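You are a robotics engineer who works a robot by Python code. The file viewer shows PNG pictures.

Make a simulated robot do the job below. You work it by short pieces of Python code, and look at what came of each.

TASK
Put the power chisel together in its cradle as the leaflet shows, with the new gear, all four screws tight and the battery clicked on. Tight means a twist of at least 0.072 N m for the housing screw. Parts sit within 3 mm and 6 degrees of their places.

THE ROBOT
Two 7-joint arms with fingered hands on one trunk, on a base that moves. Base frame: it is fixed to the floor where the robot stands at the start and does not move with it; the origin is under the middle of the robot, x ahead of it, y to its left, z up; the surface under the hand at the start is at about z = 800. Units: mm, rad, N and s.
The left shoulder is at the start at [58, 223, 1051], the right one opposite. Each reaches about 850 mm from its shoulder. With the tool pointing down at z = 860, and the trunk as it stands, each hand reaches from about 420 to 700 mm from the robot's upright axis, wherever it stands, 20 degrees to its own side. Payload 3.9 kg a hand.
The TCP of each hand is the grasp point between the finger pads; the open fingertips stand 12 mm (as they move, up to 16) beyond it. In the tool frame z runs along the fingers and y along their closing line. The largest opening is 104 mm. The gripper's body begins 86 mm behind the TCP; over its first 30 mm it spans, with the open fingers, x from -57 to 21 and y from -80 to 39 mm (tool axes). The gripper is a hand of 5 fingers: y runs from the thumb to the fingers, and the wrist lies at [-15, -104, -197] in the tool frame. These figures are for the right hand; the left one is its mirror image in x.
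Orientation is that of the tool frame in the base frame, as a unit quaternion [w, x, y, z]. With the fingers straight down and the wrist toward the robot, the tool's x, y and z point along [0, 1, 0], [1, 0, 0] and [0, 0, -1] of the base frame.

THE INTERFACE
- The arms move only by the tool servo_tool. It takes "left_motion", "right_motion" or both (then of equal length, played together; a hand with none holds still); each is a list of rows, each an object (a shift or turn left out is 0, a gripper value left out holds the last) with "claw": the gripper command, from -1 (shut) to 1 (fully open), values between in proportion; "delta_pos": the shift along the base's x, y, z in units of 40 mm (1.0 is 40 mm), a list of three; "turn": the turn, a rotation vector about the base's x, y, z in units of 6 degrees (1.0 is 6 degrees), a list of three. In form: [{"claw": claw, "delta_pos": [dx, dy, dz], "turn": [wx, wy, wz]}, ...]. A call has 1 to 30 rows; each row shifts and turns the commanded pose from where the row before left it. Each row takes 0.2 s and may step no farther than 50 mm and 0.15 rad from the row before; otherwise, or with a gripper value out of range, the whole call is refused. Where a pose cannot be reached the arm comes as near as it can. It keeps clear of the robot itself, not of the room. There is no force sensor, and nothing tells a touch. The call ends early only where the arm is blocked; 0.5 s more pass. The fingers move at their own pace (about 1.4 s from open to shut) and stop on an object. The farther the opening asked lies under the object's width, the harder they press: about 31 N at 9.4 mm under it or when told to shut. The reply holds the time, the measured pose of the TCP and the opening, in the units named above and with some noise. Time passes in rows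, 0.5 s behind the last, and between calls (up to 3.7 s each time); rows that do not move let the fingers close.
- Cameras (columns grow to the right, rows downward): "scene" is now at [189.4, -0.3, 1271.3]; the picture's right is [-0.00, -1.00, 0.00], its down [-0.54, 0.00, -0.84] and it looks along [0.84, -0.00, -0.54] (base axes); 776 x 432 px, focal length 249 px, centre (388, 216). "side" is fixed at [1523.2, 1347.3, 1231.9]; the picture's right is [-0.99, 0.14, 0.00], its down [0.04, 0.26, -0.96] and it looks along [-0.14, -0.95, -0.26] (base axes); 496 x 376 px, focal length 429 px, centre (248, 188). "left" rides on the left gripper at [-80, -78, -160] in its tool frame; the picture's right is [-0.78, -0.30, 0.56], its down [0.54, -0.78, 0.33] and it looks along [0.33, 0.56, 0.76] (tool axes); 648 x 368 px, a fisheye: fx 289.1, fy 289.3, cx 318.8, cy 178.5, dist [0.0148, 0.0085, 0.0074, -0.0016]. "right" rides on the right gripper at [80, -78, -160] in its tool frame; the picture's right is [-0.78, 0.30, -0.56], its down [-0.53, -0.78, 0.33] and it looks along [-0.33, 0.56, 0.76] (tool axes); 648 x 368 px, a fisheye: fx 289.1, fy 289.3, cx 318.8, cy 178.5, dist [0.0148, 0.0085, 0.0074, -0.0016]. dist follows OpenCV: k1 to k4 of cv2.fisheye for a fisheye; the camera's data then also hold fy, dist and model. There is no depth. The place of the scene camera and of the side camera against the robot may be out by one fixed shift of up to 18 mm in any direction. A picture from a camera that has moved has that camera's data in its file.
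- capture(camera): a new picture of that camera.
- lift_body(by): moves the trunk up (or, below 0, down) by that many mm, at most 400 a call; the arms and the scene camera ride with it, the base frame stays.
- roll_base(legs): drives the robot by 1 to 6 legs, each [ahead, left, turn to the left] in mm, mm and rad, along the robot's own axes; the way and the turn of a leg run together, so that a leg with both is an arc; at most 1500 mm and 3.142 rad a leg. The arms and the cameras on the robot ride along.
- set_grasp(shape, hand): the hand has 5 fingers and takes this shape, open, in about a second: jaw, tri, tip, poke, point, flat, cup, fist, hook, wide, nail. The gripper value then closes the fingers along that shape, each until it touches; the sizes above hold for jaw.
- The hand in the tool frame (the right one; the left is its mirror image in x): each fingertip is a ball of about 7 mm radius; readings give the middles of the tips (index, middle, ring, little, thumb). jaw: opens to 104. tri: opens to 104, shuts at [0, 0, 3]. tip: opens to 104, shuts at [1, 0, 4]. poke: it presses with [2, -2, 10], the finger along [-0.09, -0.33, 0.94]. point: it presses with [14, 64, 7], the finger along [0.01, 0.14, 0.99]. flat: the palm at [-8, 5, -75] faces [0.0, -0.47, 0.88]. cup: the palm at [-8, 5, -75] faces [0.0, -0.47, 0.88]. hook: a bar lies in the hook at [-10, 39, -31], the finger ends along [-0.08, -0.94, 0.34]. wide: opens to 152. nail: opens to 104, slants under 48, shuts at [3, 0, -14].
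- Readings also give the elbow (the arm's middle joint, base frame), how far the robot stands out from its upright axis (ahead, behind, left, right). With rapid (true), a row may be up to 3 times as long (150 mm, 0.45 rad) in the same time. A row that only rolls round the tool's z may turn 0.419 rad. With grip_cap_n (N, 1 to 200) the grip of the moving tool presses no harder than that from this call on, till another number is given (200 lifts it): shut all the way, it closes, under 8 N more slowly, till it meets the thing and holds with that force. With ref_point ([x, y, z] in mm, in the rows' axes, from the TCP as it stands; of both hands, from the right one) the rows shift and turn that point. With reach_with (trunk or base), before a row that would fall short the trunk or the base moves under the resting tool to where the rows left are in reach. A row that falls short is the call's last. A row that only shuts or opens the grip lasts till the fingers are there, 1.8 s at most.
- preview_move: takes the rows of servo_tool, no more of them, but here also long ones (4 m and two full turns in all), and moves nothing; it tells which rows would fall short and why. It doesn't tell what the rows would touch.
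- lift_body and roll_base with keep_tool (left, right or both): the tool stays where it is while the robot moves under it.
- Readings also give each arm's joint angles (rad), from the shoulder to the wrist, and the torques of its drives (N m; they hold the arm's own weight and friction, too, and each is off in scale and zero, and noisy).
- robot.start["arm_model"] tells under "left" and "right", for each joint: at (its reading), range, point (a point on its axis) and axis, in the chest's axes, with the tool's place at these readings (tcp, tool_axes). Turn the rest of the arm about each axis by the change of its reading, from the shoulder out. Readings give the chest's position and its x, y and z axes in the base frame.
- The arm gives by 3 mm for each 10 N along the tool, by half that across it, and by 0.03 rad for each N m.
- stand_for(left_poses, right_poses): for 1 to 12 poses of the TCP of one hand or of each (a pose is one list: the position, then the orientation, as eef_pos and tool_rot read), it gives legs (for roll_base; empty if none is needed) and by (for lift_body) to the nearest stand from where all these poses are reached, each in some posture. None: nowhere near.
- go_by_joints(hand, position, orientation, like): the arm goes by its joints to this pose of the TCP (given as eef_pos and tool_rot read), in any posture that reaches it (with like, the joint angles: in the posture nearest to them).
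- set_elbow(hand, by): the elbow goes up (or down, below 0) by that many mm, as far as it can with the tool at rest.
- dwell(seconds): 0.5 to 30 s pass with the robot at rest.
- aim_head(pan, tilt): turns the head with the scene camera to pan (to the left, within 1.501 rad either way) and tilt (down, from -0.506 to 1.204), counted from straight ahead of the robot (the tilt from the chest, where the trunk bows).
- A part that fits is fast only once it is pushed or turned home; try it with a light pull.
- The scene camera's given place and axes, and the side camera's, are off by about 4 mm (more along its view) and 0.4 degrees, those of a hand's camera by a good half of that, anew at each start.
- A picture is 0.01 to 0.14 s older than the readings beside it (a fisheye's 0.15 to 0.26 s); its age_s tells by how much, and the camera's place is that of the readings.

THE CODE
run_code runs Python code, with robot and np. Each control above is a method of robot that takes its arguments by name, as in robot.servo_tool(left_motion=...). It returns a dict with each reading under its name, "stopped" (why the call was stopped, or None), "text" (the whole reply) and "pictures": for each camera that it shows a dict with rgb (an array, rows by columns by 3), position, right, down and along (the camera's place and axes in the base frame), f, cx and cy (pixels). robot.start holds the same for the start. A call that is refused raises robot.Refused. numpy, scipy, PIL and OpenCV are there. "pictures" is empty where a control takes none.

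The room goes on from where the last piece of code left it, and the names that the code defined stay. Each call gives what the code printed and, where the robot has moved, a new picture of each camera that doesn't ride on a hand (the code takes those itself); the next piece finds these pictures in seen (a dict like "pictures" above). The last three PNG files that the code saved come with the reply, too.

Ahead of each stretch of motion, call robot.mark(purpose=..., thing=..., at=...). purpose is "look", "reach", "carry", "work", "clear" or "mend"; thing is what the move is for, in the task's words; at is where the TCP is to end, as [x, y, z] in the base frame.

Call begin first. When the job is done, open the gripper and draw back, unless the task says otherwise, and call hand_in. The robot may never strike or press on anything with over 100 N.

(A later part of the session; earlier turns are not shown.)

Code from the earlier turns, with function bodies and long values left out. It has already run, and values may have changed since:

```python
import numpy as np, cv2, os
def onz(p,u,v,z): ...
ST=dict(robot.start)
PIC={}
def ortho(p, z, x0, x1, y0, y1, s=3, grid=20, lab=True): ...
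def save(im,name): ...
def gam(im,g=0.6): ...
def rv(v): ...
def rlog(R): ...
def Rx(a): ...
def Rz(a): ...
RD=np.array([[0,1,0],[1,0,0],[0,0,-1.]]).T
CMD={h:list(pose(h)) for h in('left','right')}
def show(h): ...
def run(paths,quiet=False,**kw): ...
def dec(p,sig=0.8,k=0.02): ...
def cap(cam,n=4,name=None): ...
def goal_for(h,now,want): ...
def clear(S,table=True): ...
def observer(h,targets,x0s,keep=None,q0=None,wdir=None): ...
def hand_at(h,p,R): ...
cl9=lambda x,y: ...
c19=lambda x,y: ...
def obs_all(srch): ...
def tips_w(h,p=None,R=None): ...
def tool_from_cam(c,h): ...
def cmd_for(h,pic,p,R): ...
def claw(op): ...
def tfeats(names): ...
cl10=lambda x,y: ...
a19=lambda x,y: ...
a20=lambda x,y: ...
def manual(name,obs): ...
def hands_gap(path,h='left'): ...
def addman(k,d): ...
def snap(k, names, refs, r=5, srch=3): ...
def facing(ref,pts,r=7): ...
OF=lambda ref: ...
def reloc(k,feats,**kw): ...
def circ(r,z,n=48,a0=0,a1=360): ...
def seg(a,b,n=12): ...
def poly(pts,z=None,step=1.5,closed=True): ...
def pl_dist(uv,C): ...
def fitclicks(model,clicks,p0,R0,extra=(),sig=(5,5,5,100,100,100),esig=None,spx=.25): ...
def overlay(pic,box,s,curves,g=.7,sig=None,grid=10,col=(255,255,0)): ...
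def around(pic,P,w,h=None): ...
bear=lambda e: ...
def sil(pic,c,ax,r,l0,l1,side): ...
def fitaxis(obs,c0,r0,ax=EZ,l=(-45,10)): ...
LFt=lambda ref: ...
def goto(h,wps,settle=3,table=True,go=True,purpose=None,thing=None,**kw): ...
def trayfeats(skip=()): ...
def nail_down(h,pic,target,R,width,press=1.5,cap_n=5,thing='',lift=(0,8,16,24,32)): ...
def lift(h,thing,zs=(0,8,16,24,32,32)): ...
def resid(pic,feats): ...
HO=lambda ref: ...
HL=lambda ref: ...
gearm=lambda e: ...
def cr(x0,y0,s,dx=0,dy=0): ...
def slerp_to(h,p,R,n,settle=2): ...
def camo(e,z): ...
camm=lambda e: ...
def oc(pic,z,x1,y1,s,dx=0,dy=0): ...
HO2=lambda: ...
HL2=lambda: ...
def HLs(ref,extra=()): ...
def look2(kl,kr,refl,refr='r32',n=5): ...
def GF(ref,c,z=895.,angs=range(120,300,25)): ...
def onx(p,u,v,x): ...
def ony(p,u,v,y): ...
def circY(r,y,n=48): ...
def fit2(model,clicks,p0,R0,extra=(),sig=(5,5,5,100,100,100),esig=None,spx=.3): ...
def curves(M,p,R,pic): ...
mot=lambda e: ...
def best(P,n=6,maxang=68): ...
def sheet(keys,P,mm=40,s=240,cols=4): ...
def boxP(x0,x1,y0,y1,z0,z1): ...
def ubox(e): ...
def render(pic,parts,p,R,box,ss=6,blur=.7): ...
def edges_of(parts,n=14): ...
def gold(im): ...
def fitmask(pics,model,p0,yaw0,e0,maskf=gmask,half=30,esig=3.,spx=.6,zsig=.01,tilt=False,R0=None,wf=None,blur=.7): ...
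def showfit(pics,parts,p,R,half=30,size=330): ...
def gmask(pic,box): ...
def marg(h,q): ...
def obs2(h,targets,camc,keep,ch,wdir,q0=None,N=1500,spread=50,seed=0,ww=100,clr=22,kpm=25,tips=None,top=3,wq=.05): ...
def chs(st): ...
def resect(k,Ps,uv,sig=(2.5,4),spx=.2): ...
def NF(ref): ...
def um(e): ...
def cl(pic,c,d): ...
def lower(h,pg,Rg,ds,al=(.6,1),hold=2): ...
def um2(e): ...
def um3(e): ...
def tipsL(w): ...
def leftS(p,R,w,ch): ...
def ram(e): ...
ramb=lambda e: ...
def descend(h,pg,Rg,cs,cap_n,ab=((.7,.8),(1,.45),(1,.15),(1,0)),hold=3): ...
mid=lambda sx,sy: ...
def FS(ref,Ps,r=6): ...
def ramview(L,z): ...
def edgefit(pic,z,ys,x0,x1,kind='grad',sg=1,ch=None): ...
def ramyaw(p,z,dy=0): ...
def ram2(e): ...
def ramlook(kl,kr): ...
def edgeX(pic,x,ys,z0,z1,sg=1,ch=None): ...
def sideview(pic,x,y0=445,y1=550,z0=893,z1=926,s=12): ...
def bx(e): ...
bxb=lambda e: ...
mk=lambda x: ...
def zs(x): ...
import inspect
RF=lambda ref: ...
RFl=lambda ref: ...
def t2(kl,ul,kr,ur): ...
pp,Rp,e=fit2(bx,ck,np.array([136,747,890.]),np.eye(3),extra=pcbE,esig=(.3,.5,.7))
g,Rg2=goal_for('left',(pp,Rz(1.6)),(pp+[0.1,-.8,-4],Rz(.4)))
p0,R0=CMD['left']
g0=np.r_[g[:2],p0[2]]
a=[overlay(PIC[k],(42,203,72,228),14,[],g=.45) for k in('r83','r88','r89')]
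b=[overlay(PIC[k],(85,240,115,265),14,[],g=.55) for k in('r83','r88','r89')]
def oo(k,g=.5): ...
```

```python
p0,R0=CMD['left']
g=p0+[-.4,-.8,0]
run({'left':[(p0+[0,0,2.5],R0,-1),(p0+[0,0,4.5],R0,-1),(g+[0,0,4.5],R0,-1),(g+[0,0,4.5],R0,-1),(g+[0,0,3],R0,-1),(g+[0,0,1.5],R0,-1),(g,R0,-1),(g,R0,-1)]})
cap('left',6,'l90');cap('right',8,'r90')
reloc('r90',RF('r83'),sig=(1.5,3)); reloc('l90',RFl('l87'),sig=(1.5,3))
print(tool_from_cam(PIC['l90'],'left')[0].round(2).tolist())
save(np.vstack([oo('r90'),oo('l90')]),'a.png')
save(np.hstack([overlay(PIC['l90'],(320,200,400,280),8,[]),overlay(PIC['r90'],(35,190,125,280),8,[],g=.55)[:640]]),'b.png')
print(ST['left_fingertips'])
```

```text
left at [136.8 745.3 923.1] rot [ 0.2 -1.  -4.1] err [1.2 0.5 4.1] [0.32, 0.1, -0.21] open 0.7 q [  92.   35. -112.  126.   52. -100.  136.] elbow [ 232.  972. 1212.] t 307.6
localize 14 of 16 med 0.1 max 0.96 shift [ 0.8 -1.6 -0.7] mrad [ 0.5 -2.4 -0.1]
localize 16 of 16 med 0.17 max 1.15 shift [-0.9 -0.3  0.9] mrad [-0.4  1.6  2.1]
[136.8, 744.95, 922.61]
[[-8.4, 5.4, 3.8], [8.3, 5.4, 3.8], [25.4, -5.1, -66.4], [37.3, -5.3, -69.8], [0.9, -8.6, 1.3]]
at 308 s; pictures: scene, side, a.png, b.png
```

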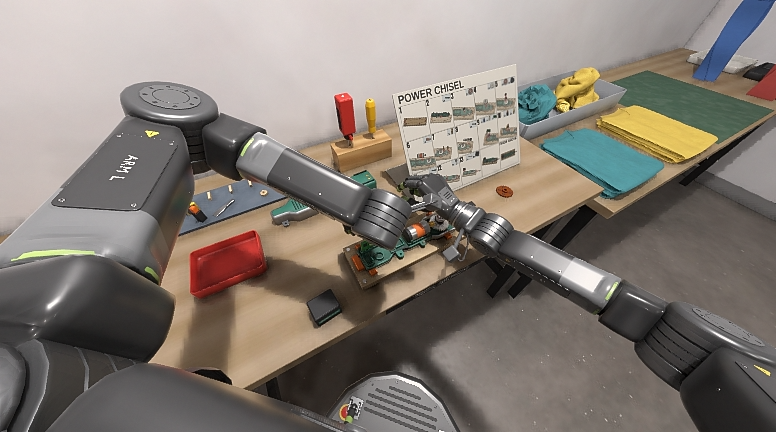

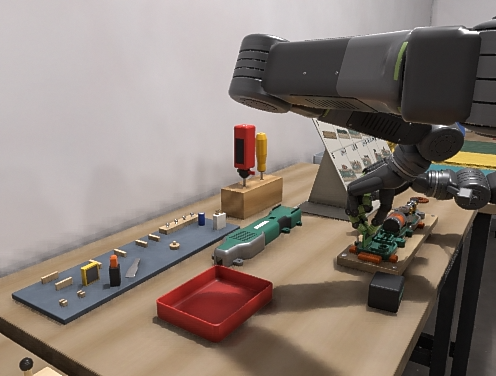

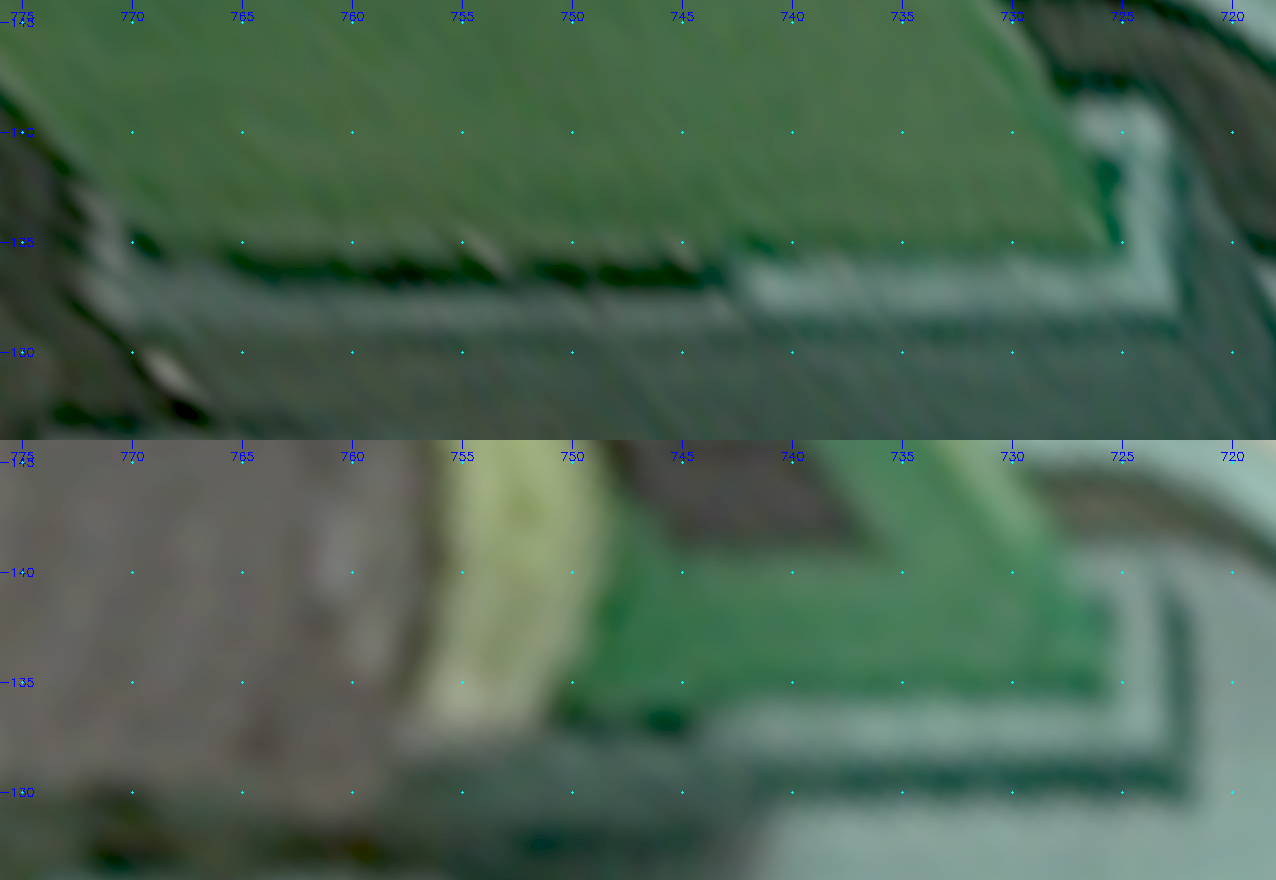

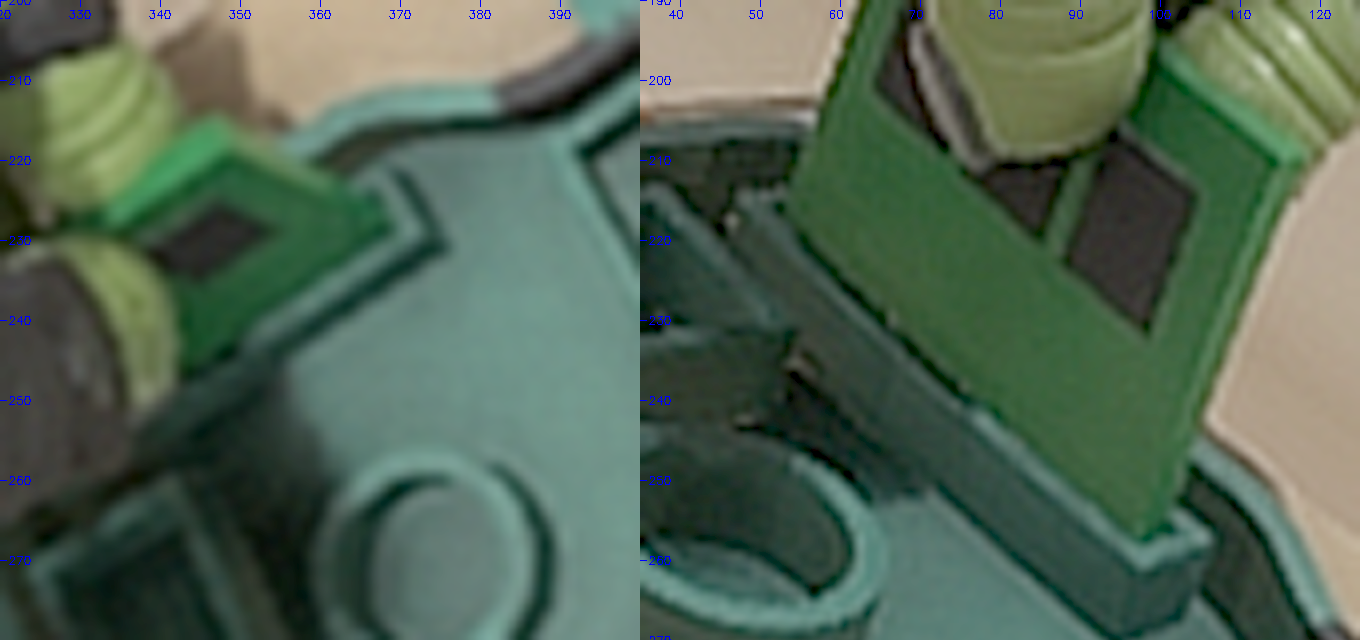

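```python
p0,R0=CMD['left']
g=p0+[.5,0,5]; R1=Rz(1.)@R0
run({'left':[(p0+[0,0,2.5],R0,-1),(p0+[0,0,5],R0,-1),(g,R1,-1),(g,R1,-1)]})
def look2(n,reg=True):
    cap('left',6,'l%d'%n);cap('right',8,'r%d'%n)
    reloc('r%d'%n,RF('r83'),sig=(1.5,3)); reloc('l%d'%n,RFl('l87'),sig=(1.5,3))
    print('tool',tool_from_cam(PIC['l%d'%n],'left')[0].round(2).tolist(),ST['left_fingertips'])
look2(91)
def oo(k,g=.5,z=889): 
    return gam(ortho(dec(PIC[k],.8 if k[0]=='r' else 1.),z,126,146,718,776,s=22,grid=5),g)
save(np.vstack([oo('r91'),oo('l91')]),'a.png')
save(np.hstack([overlay(PIC['l91'],(320,200,400,280),8,[]),overlay(PIC['r91'],(35,190,125,280),8,[],g=.55)[:640]]),'b.png')
```

```text
left at [135.  745.  923.9] rot [ 0.2 -1.2 -3. ] err [-1.2  0.2 -0.1] [0.31, -0.15, -0.08] open 0.7 q [  92.   34. -111.  126.   52. -101.  137.] elbow [ 235.  967. 1212.] t 308.5
localize 14 of 16 med 0.1 max 0.85 shift [ 0.8 -1.5 -0.8] mrad [ 0.4 -2.5 -0.7]
localize 16 of 16 med 0.21 max 1.3 shift [-0.8  0.1  0.5] mrad [ 2.1  2.5 -8.3]
tool [136.68, 745.2, 924.59] [[-8.4, 5.4, 3.8], [8.3, 5.4, 3.8], [25.4, -5.1, -66.4], [37.3, -5.3, -69.8], [0.9, -8.6, 1.3]]
at 309 s; pictures: scene, side, a.png, b.png
```

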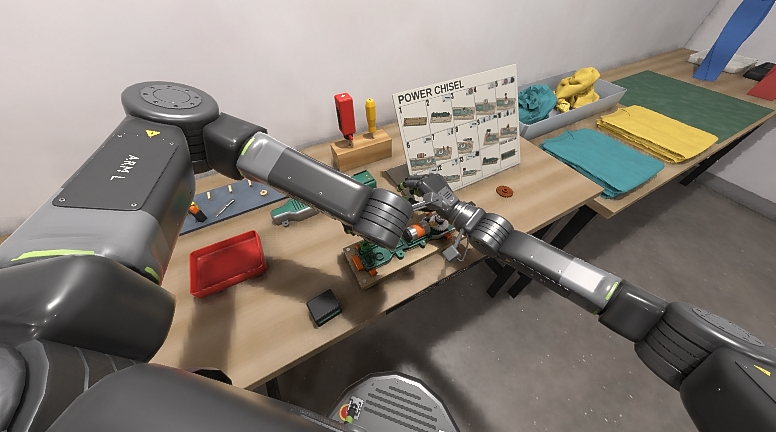

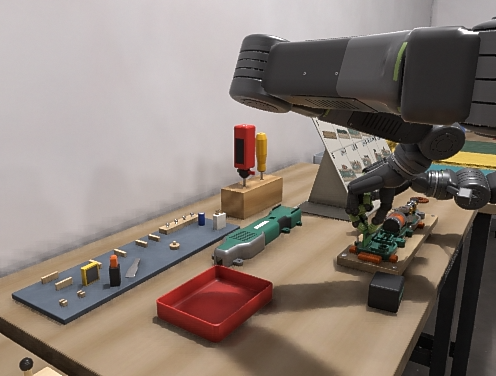

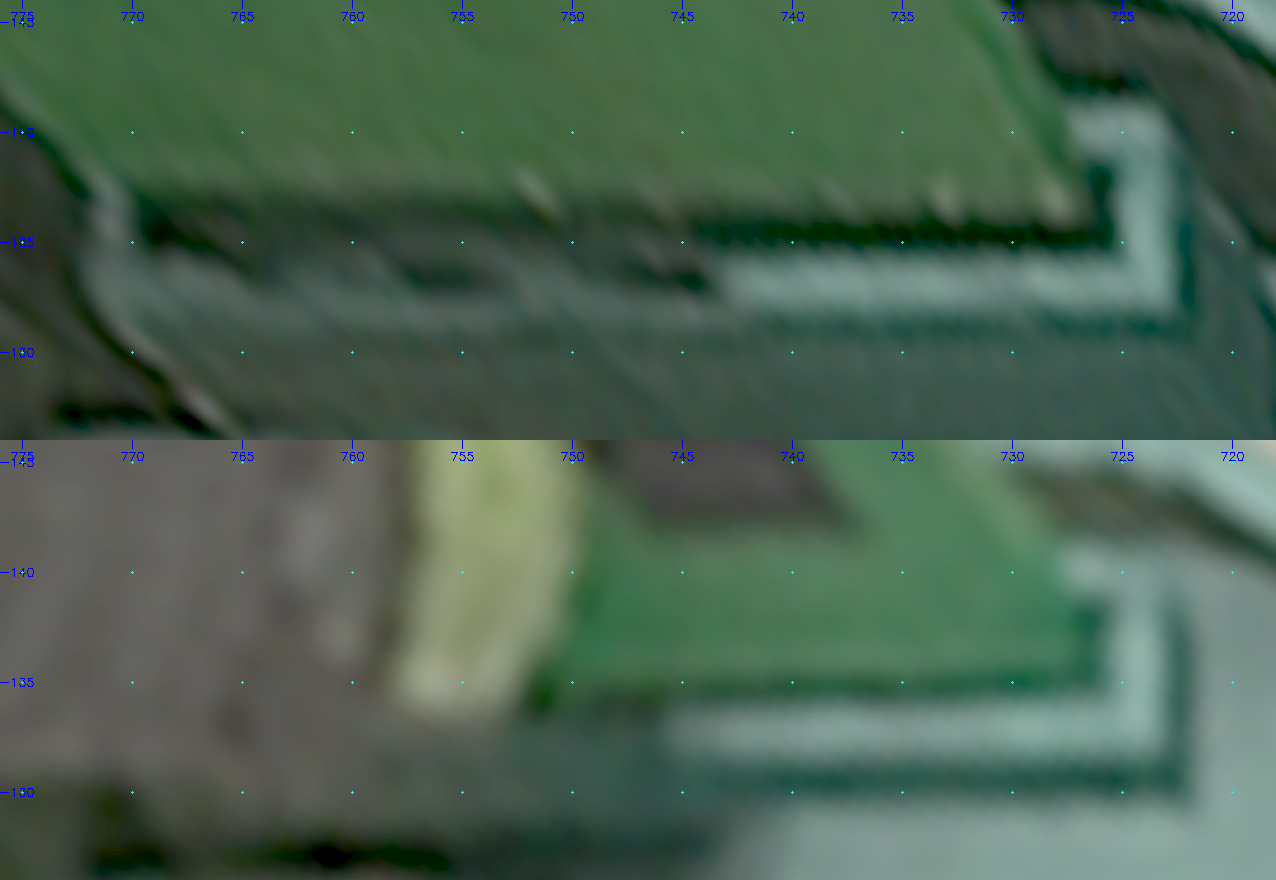

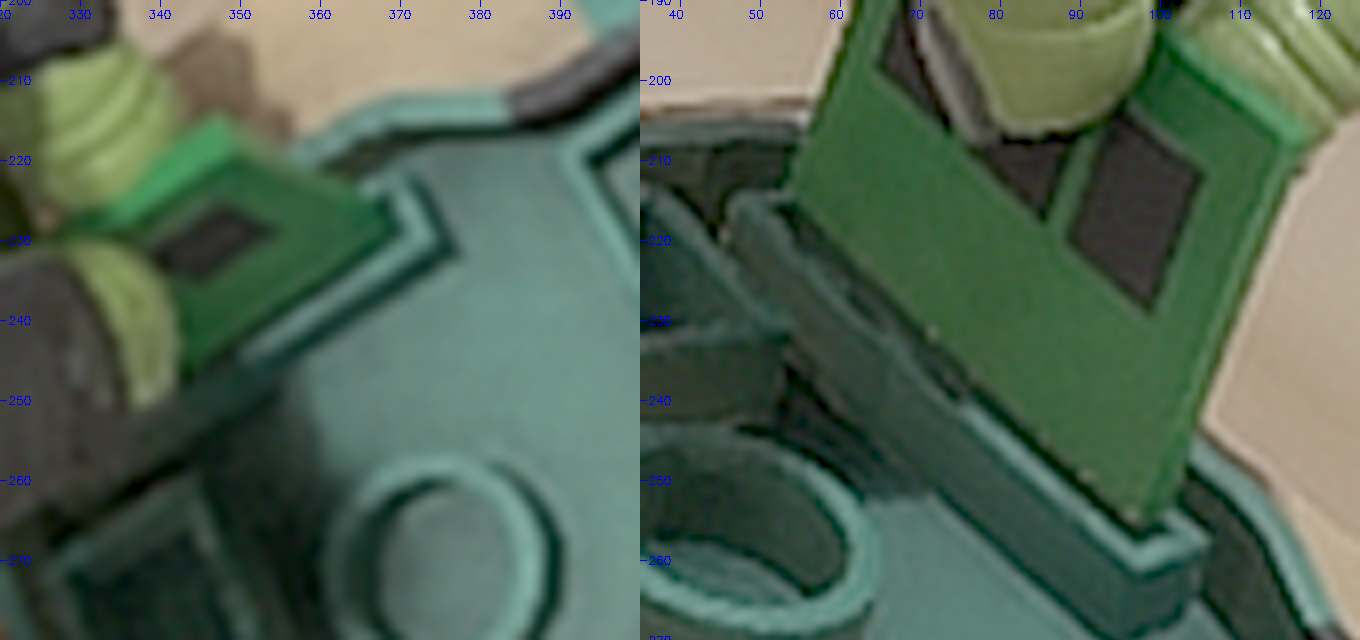

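```python
p0,R0=CMD['left']; fc=np.array([136.6,725.8,890.2])
def about(c,R,p,R0): return c+R@(p-c),R@R0
p1,R1=about(fc,Rx(2)@Rz(-.6),p0,R0); p1=p1+[-.2,0,0]
path=[((p0+p1)/2,slerp_to(R0,R1,.5) if False else rv(.5*rlog(R1@R0.T))@R0,-1),(p1,R1,-1),(p1+[0,0,-2],R1,-1),(p1+[0,0,-4],R1,-1),(p1+[0,-.3,-4.6],R1,-1),(p1+[0,-1.4,-4.8],R1,-1),(p1+[0,-1.6,-5.5],R1,-1),(p1+[0,-1.4,-7],R1,-1),(p1+[0,-1.2,-8],R1,-1),(p1+[0,-1.2,-8],R1,-1)]
run({'left':path}); look2(92)
save(np.vstack([oo('r92'),oo('l92')]),'a.png')
save(np.hstack([overlay(PIC['l92'],(320,200,400,280),8,[]),overlay(PIC['r92'],(35,190,125,280),8,[],g=.55)[:640]]),'b.png')
```

```text
left at [136.6 743.6 921.1] rot [ 1.7 -1.2 -3.6] err [0.5 1.2 4.4] [-0.15, -0.13, -0.09] open 1.2 q [  92.   33. -111.  124.   53. -101.  136.] elbow [ 230.  967. 1213.] t 310.6
localize 13 of 16 med 0.08 max 0.68 shift [ 0.7 -1.4 -0.7] mrad [ 0.3 -2.2 -1.3]
localize 15 of 16 med 0.19 max 1.05 shift [-0.6  0.3  0.5] mrad [0.9 0.9 1.5]
tool [137.41, 742.03, 921.99] [[-7.6, 6.0, 2.5], [8.3, 5.4, 3.8], [25.4, -5.1, -66.4], [37.3, -5.3, -69.8], [0.9, -8.6, 1.3]]
at 311 s; pictures: scene, side, a.png, b.png
```

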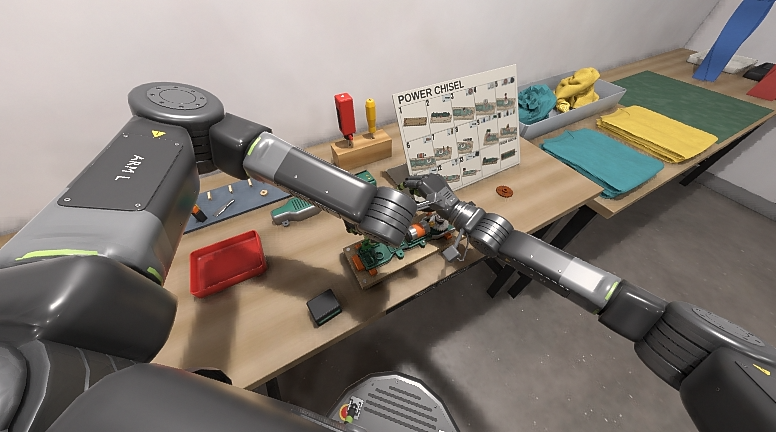

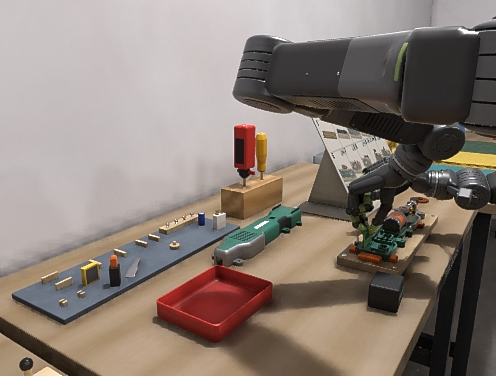

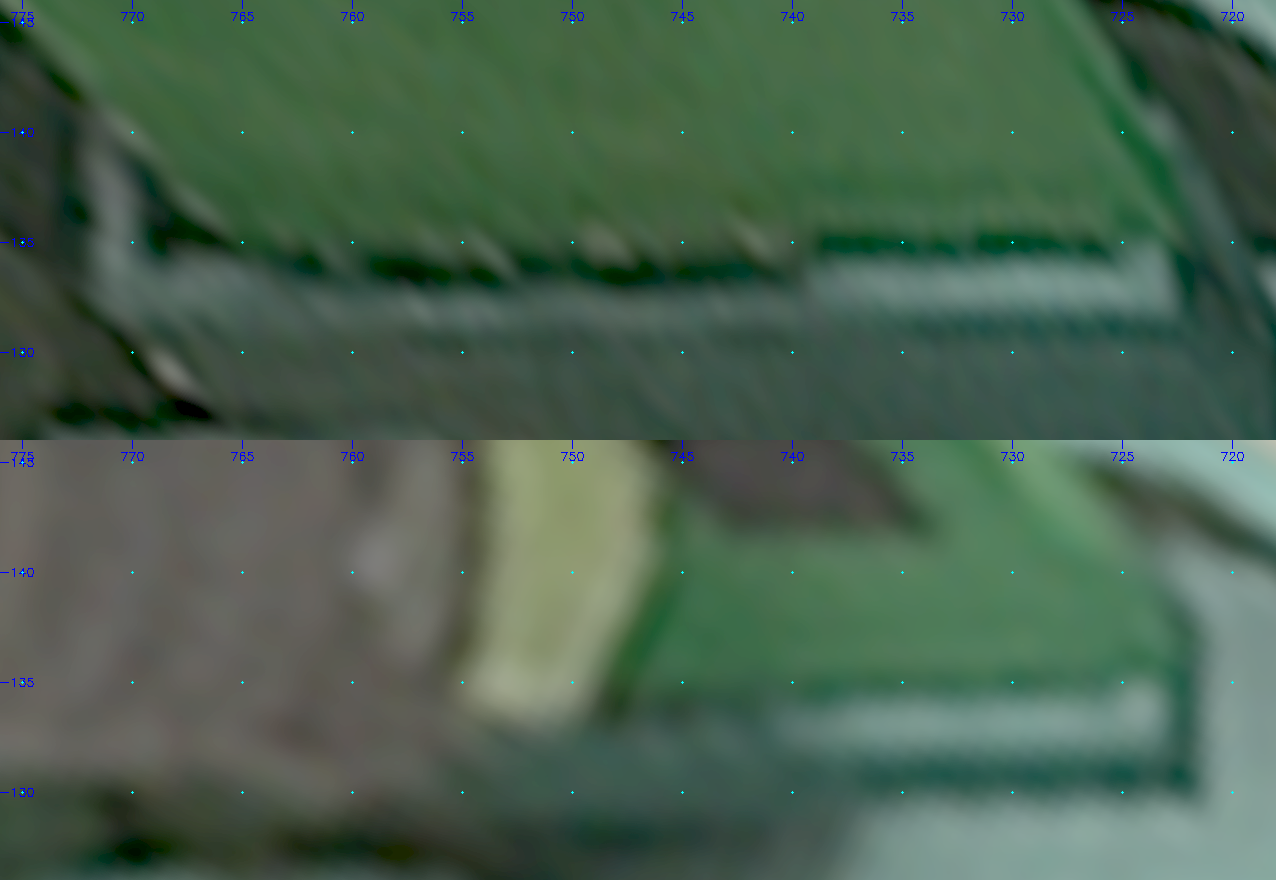

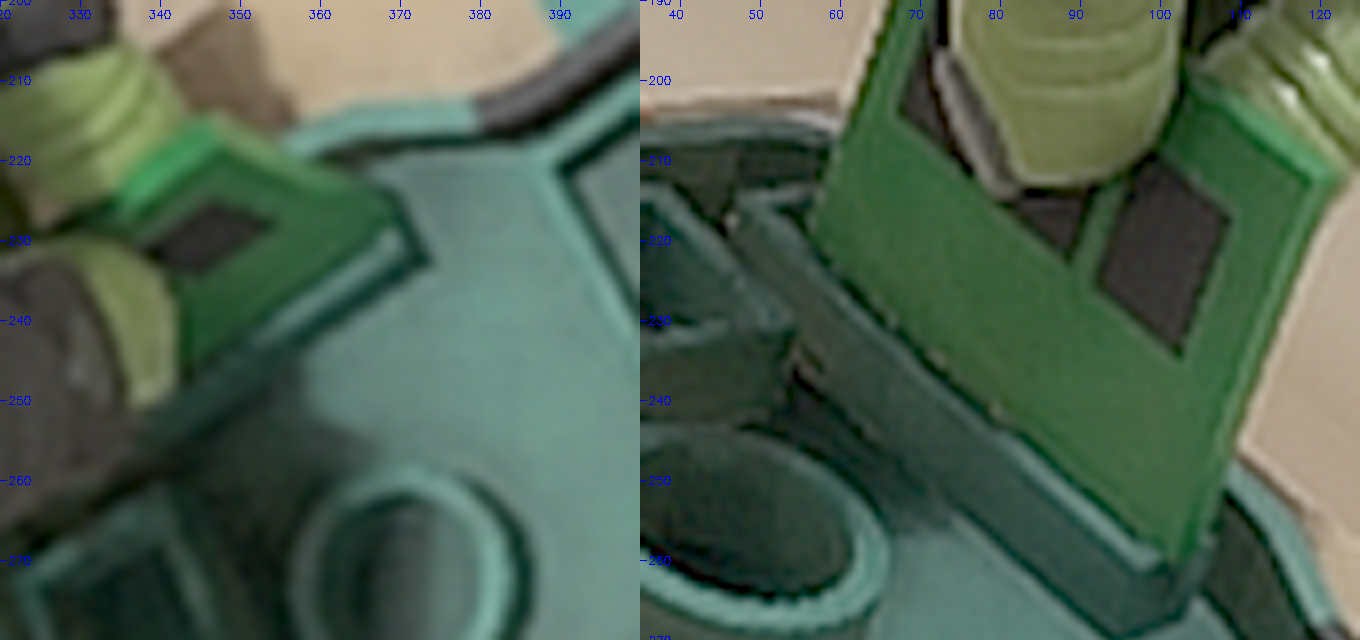

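```python
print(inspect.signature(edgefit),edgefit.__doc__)
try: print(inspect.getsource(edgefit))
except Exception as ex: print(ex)
save(overlay(PIC['r92'],(45,165,130,275),11,[],g=.55),'a.png')
save(overlay(PIC['l92'],(325,205,385,255),18,[],g=.6),'b.png')
```

```text
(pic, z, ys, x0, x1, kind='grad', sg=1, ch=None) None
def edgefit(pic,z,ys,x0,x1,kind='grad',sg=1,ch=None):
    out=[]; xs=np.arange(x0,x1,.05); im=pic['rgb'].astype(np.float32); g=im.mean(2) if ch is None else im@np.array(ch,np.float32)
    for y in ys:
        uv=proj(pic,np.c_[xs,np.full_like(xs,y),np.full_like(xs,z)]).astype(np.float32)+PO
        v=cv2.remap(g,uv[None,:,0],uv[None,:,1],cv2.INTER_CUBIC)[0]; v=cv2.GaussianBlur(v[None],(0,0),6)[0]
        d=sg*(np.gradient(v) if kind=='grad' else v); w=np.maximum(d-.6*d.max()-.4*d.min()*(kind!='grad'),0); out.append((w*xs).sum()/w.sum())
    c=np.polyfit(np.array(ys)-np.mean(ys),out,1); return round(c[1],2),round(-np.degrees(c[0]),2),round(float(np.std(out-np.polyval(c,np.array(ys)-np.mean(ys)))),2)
at 311 s; pictures: a.png, b.png
```

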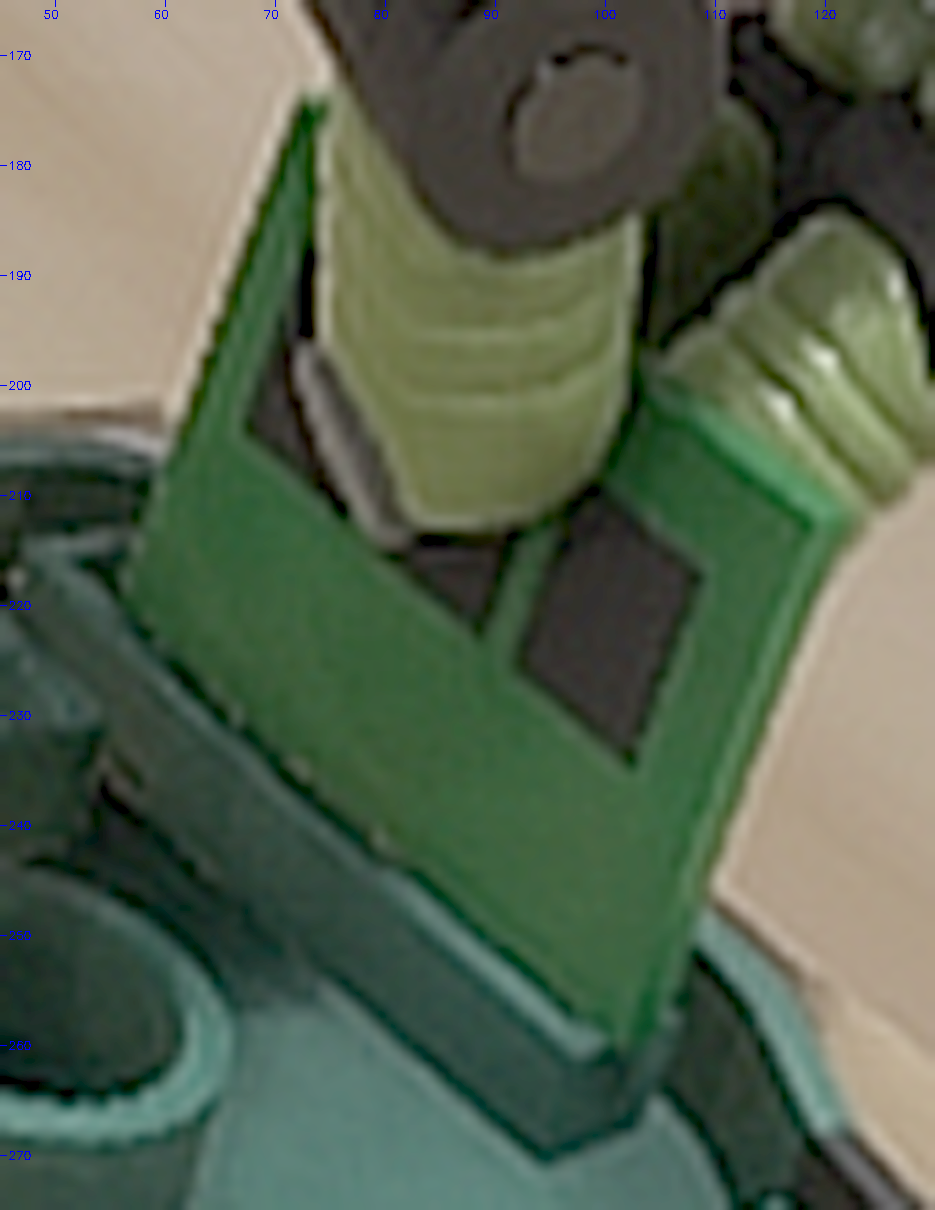

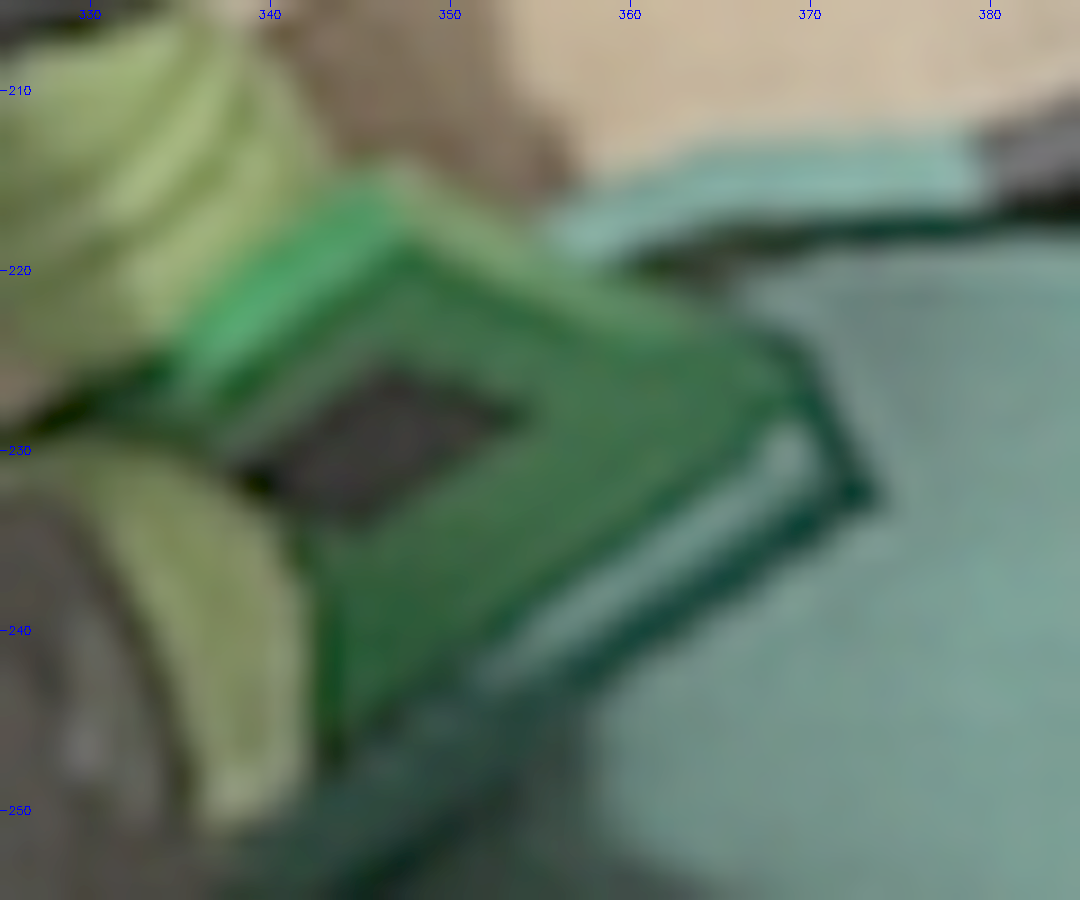

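```python
p0,R0=CMD['left']; print(p0,np.degrees(rlog(R0@RD.T)))
R1=Rx(1.4)@R0; g=np.array([135.55,745.6,922.3])
path=[(p0+[0,0,3.5],R0,-1),(p0+[0,0.3,7.5],R0,-1),(g+[0,-1,4.2],rv(.6*rlog(R1@R0.T))@R0,-1),(g+[0,0,4.2],R1,-1),(g+[0,0,2.8],R1,-1),(g+[0,0,1.2],R1,-1),(g,R1,-1),(g,R1,-1)]
run({'left':path}); look2(93)
save(np.vstack([oo('r93'),oo('l93')]),'a.png')
save(np.hstack([overlay(PIC['l93'],(320,200,400,280),8,[]),overlay(PIC['r93'],(35,190,125,280),8,[],g=.55)[:640]]),'b.png')
```

```text
[136.1 742.4 916.7] [ 1.9 -1.  -3.5]
left at [136.4 747.1 924.3] rot [ 3.3 -1.  -3.6] err [0.9 1.5 2. ] [0.04, 0.0, -0.07] open 0.0 q [  92.   33. -111.  125.   55. -103.  135.] elbow [ 229.  964. 1213.] t 312.6
localize 14 of 16 med 0.11 max 0.9 shift [ 0.7 -1.5 -0.7] mrad [ 1.1 -1.5 -0.6]
localize 15 of 16 med 0.14 max 1.36 shift [-0.2 -0.9 -0.2] mrad [-0.3  1.9  0.7]
tool [136.47, 745.98, 923.89] [[-9.4, 5.9, 3.8], [8.3, 5.4, 3.8], [25.4, -5.1, -66.4], [37.3, -5.3, -69.8], [-0.1, -7.5, 3.0]]
at 313 s; pictures: scene, side, a.png, b.png
```

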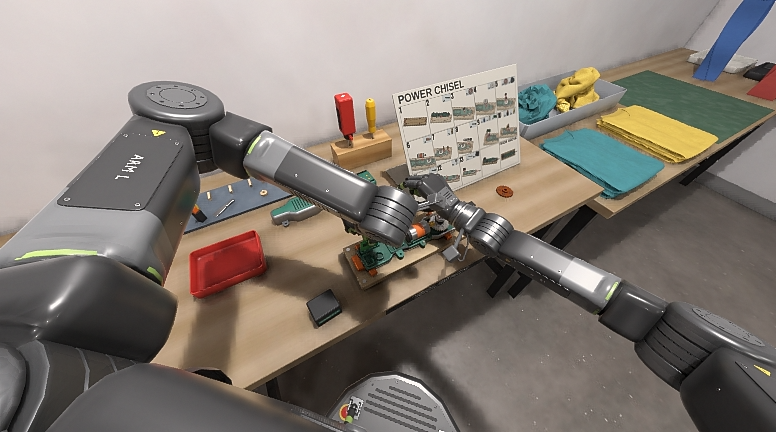

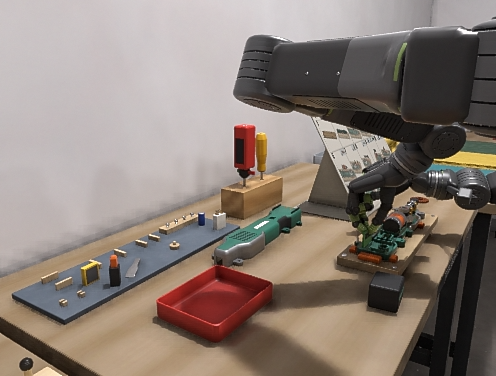

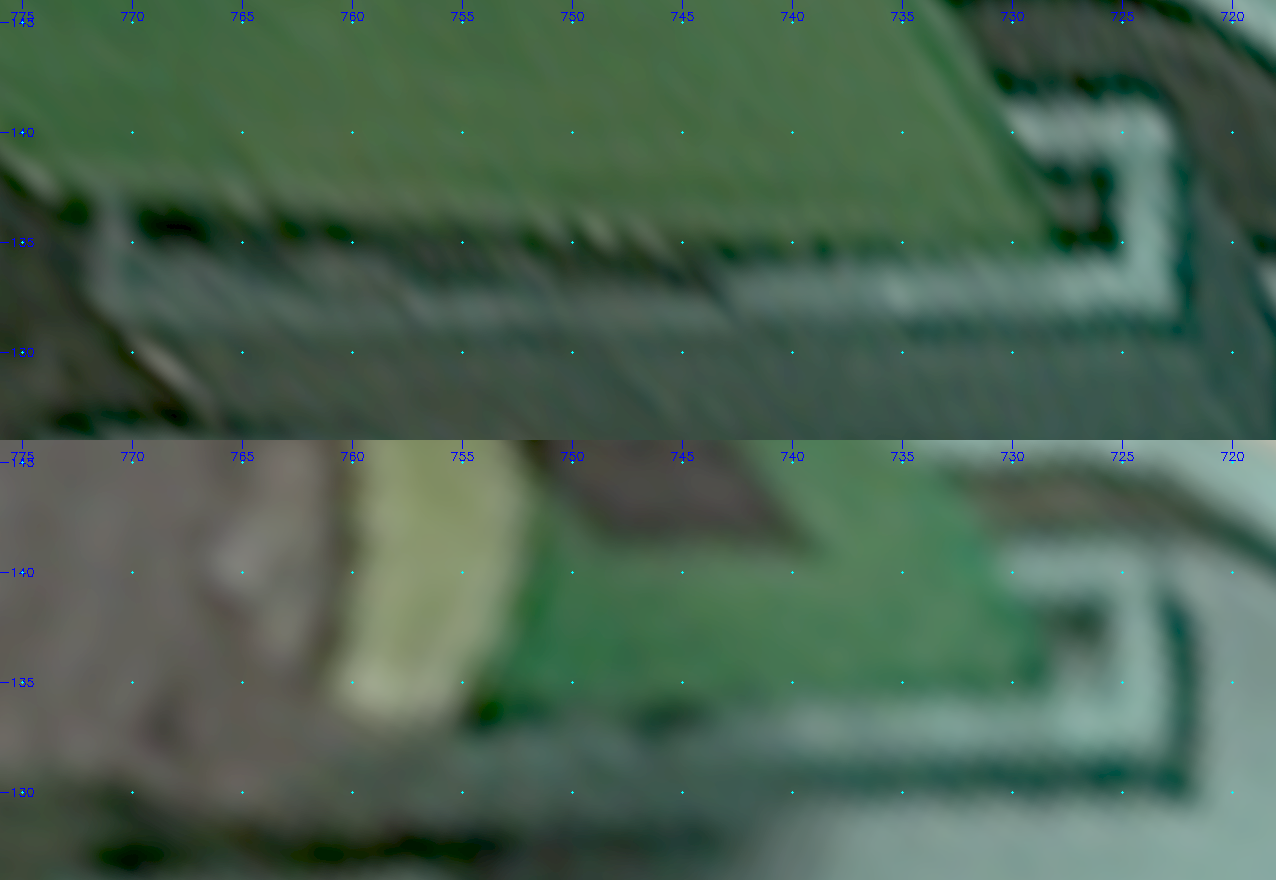

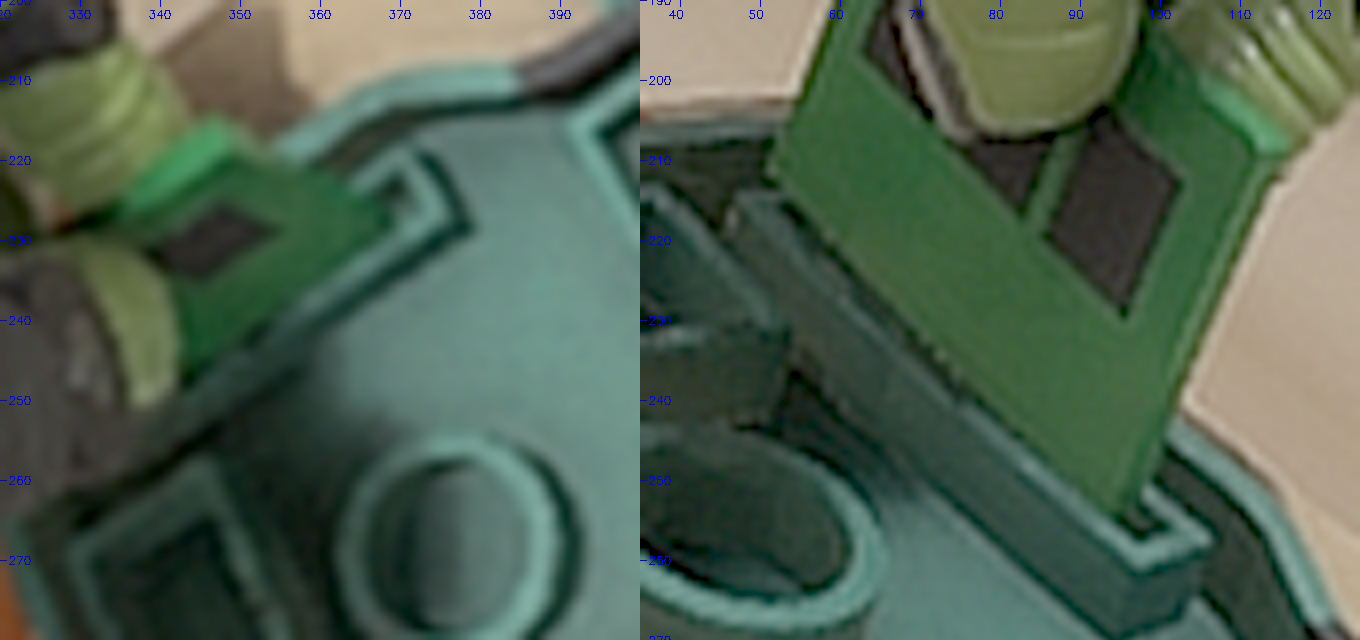

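```python
p0,R0=CMD['left']
run({'left':[(p0+[0.1,0,-1],R0,-1),(p0+[0.1,0,-1.7],R0,-1)]}); look2(94)
save(np.vstack([oo('r94'),oo('l94')]),'a.png')
save(np.hstack([overlay(PIC[k],(80,235,115,270),18,[],g=.55) for k in('r93','r94')]),'b.png')
```

```text
left at [136.5 747.2 923.9] rot [ 3.3 -1.1 -3.7] err [0.8 1.6 3.3] [-0.01, -0.1, -0.18] open 0.0 q [  92.   33. -111.  125.   55. -103.  135.] elbow [ 233.  965. 1211.] t 313.1
localize 14 of 16 med 0.13 max 0.91 shift [ 0.6 -1.5 -0.7] mrad [ 1.  -2.  -0.8]
localize 15 of 16 med 0.17 max 1.22 shift [-0.3 -0.9  0.3] mrad [-0.3  1.4  0.6]
tool [136.63, 745.99, 923.93] [[-9.4, 5.9, 3.8], [7.8, 6.0, 3.6], [25.4, -5.1, -66.4], [37.3, -5.3, -69.8], [-0.1, -7.5, 3.0]]
at 313 s; pictures: scene, side, a.png, b.png
```

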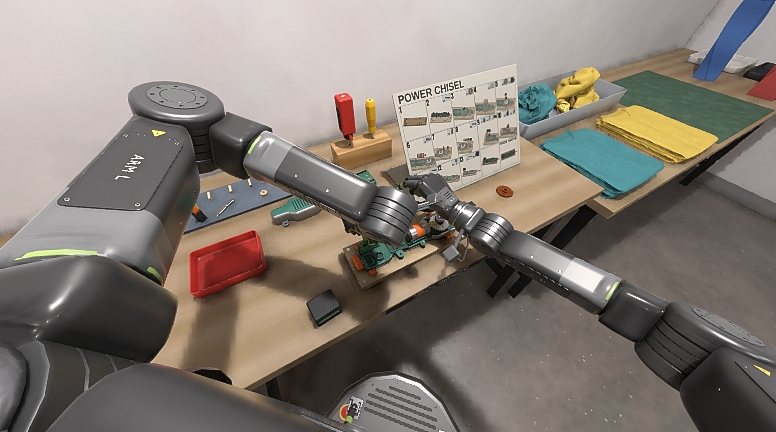

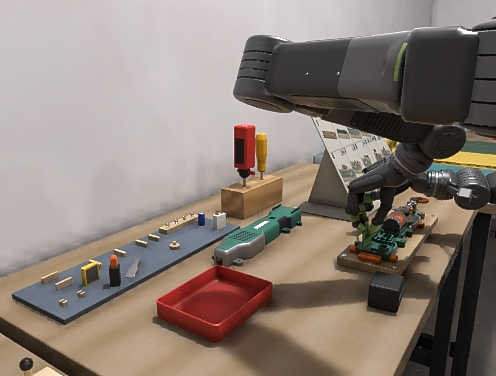

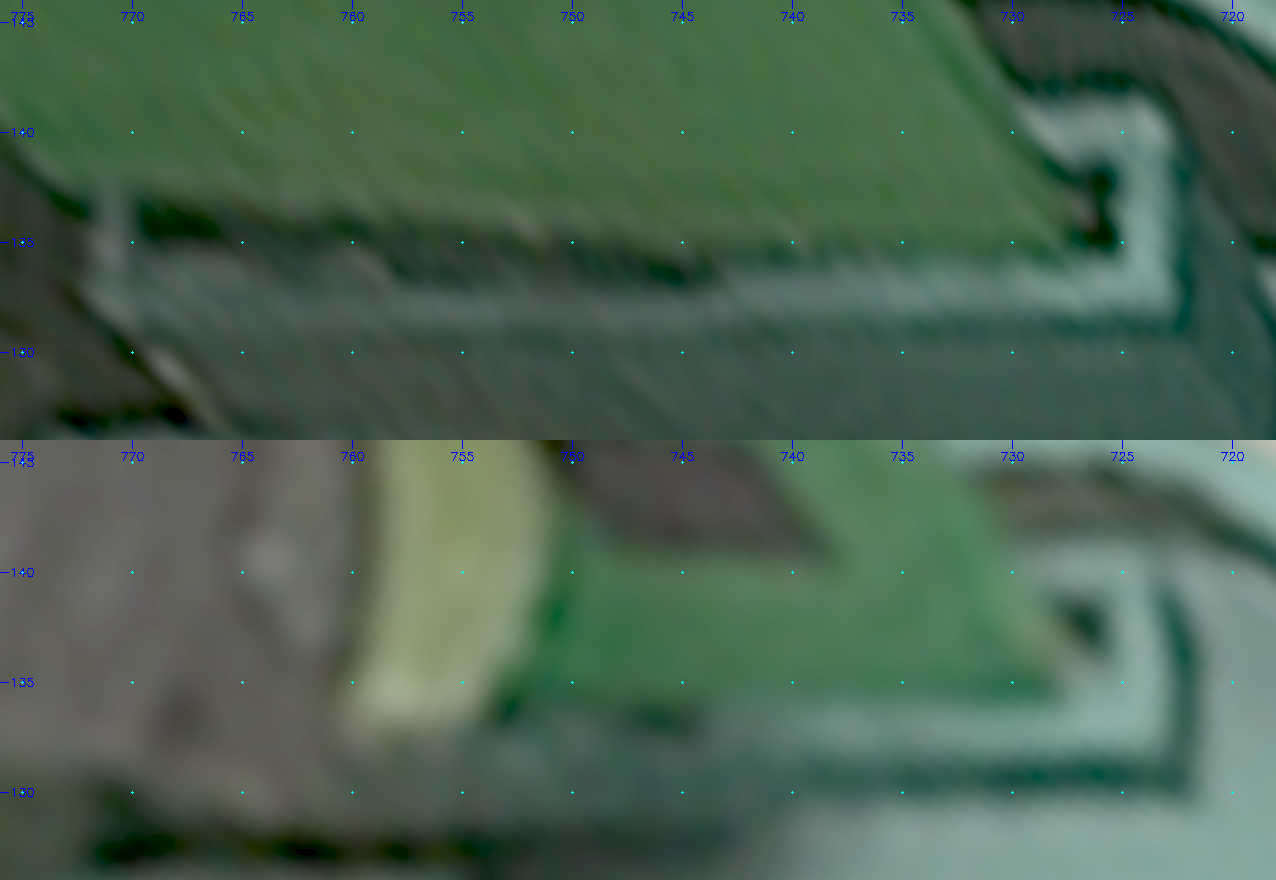

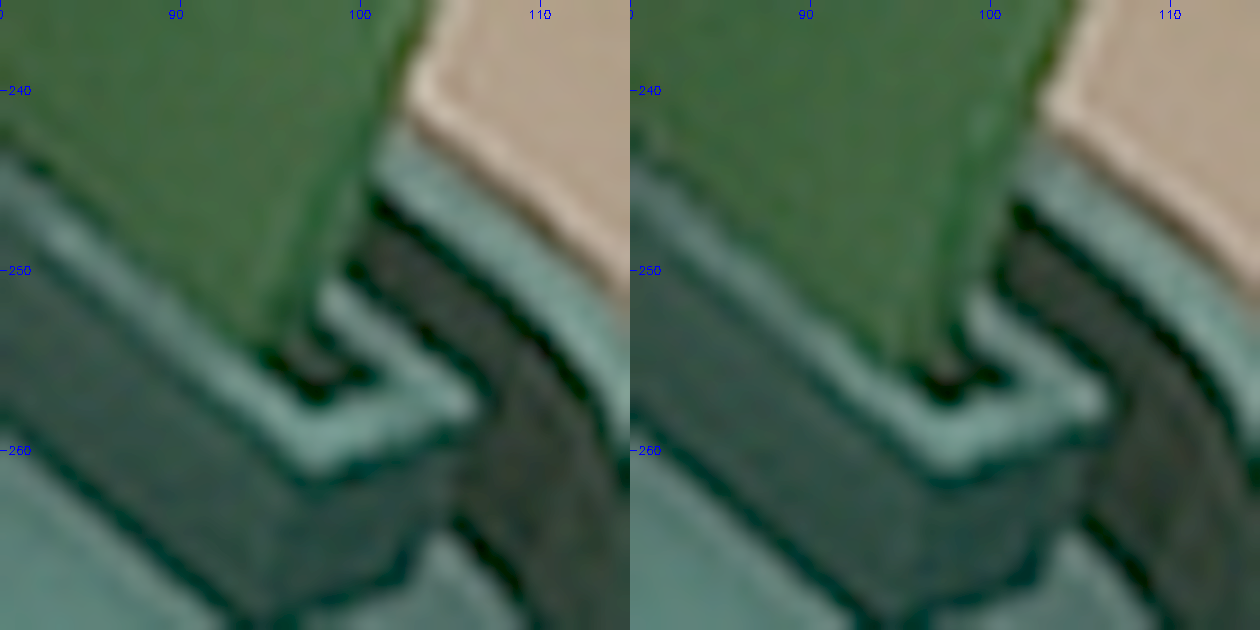

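```python
p0,R0=CMD['left']
run({'left':[(p0+[d,0,0],R0,-1) for d in(.5,.9,1.2,1.5,1.5)]}); look2(95)
save(np.vstack([oo('r95'),oo('l95')]),'a.png')
save(np.hstack([overlay(PIC[k],(80,235,115,270),18,[],g=.55) for k in('r94','r95')]),'b.png')
```

```text
left at [137.  745.1 923. ] rot [ 3.3 -1.1 -3.7] err [-0.1 -0.5  2.4] [-0.01, -0.1, -0.18] open 0.0 q [  92.   33. -112.  124.   54. -102.  135.] elbow [ 227.  961. 1217.] t 314.6
localize 14 of 16 med 0.12 max 1.03 shift [ 0.7 -1.5  0.2] mrad [ 0.9 -2.4 -0.9]
localize 15 of 16 med 0.16 max 1.07 shift [-1.2 -1.   0.7] mrad [-0.4  1.9  0.4]
tool [138.03, 745.55, 922.87] [[-9.4, 5.9, 3.8], [7.8, 6.0, 3.6], [25.4, -5.1, -66.4], [37.3, -5.3, -69.8], [-0.1, -7.5, 3.0]]
at 315 s; pictures: scene, side, a.png, b.png
```

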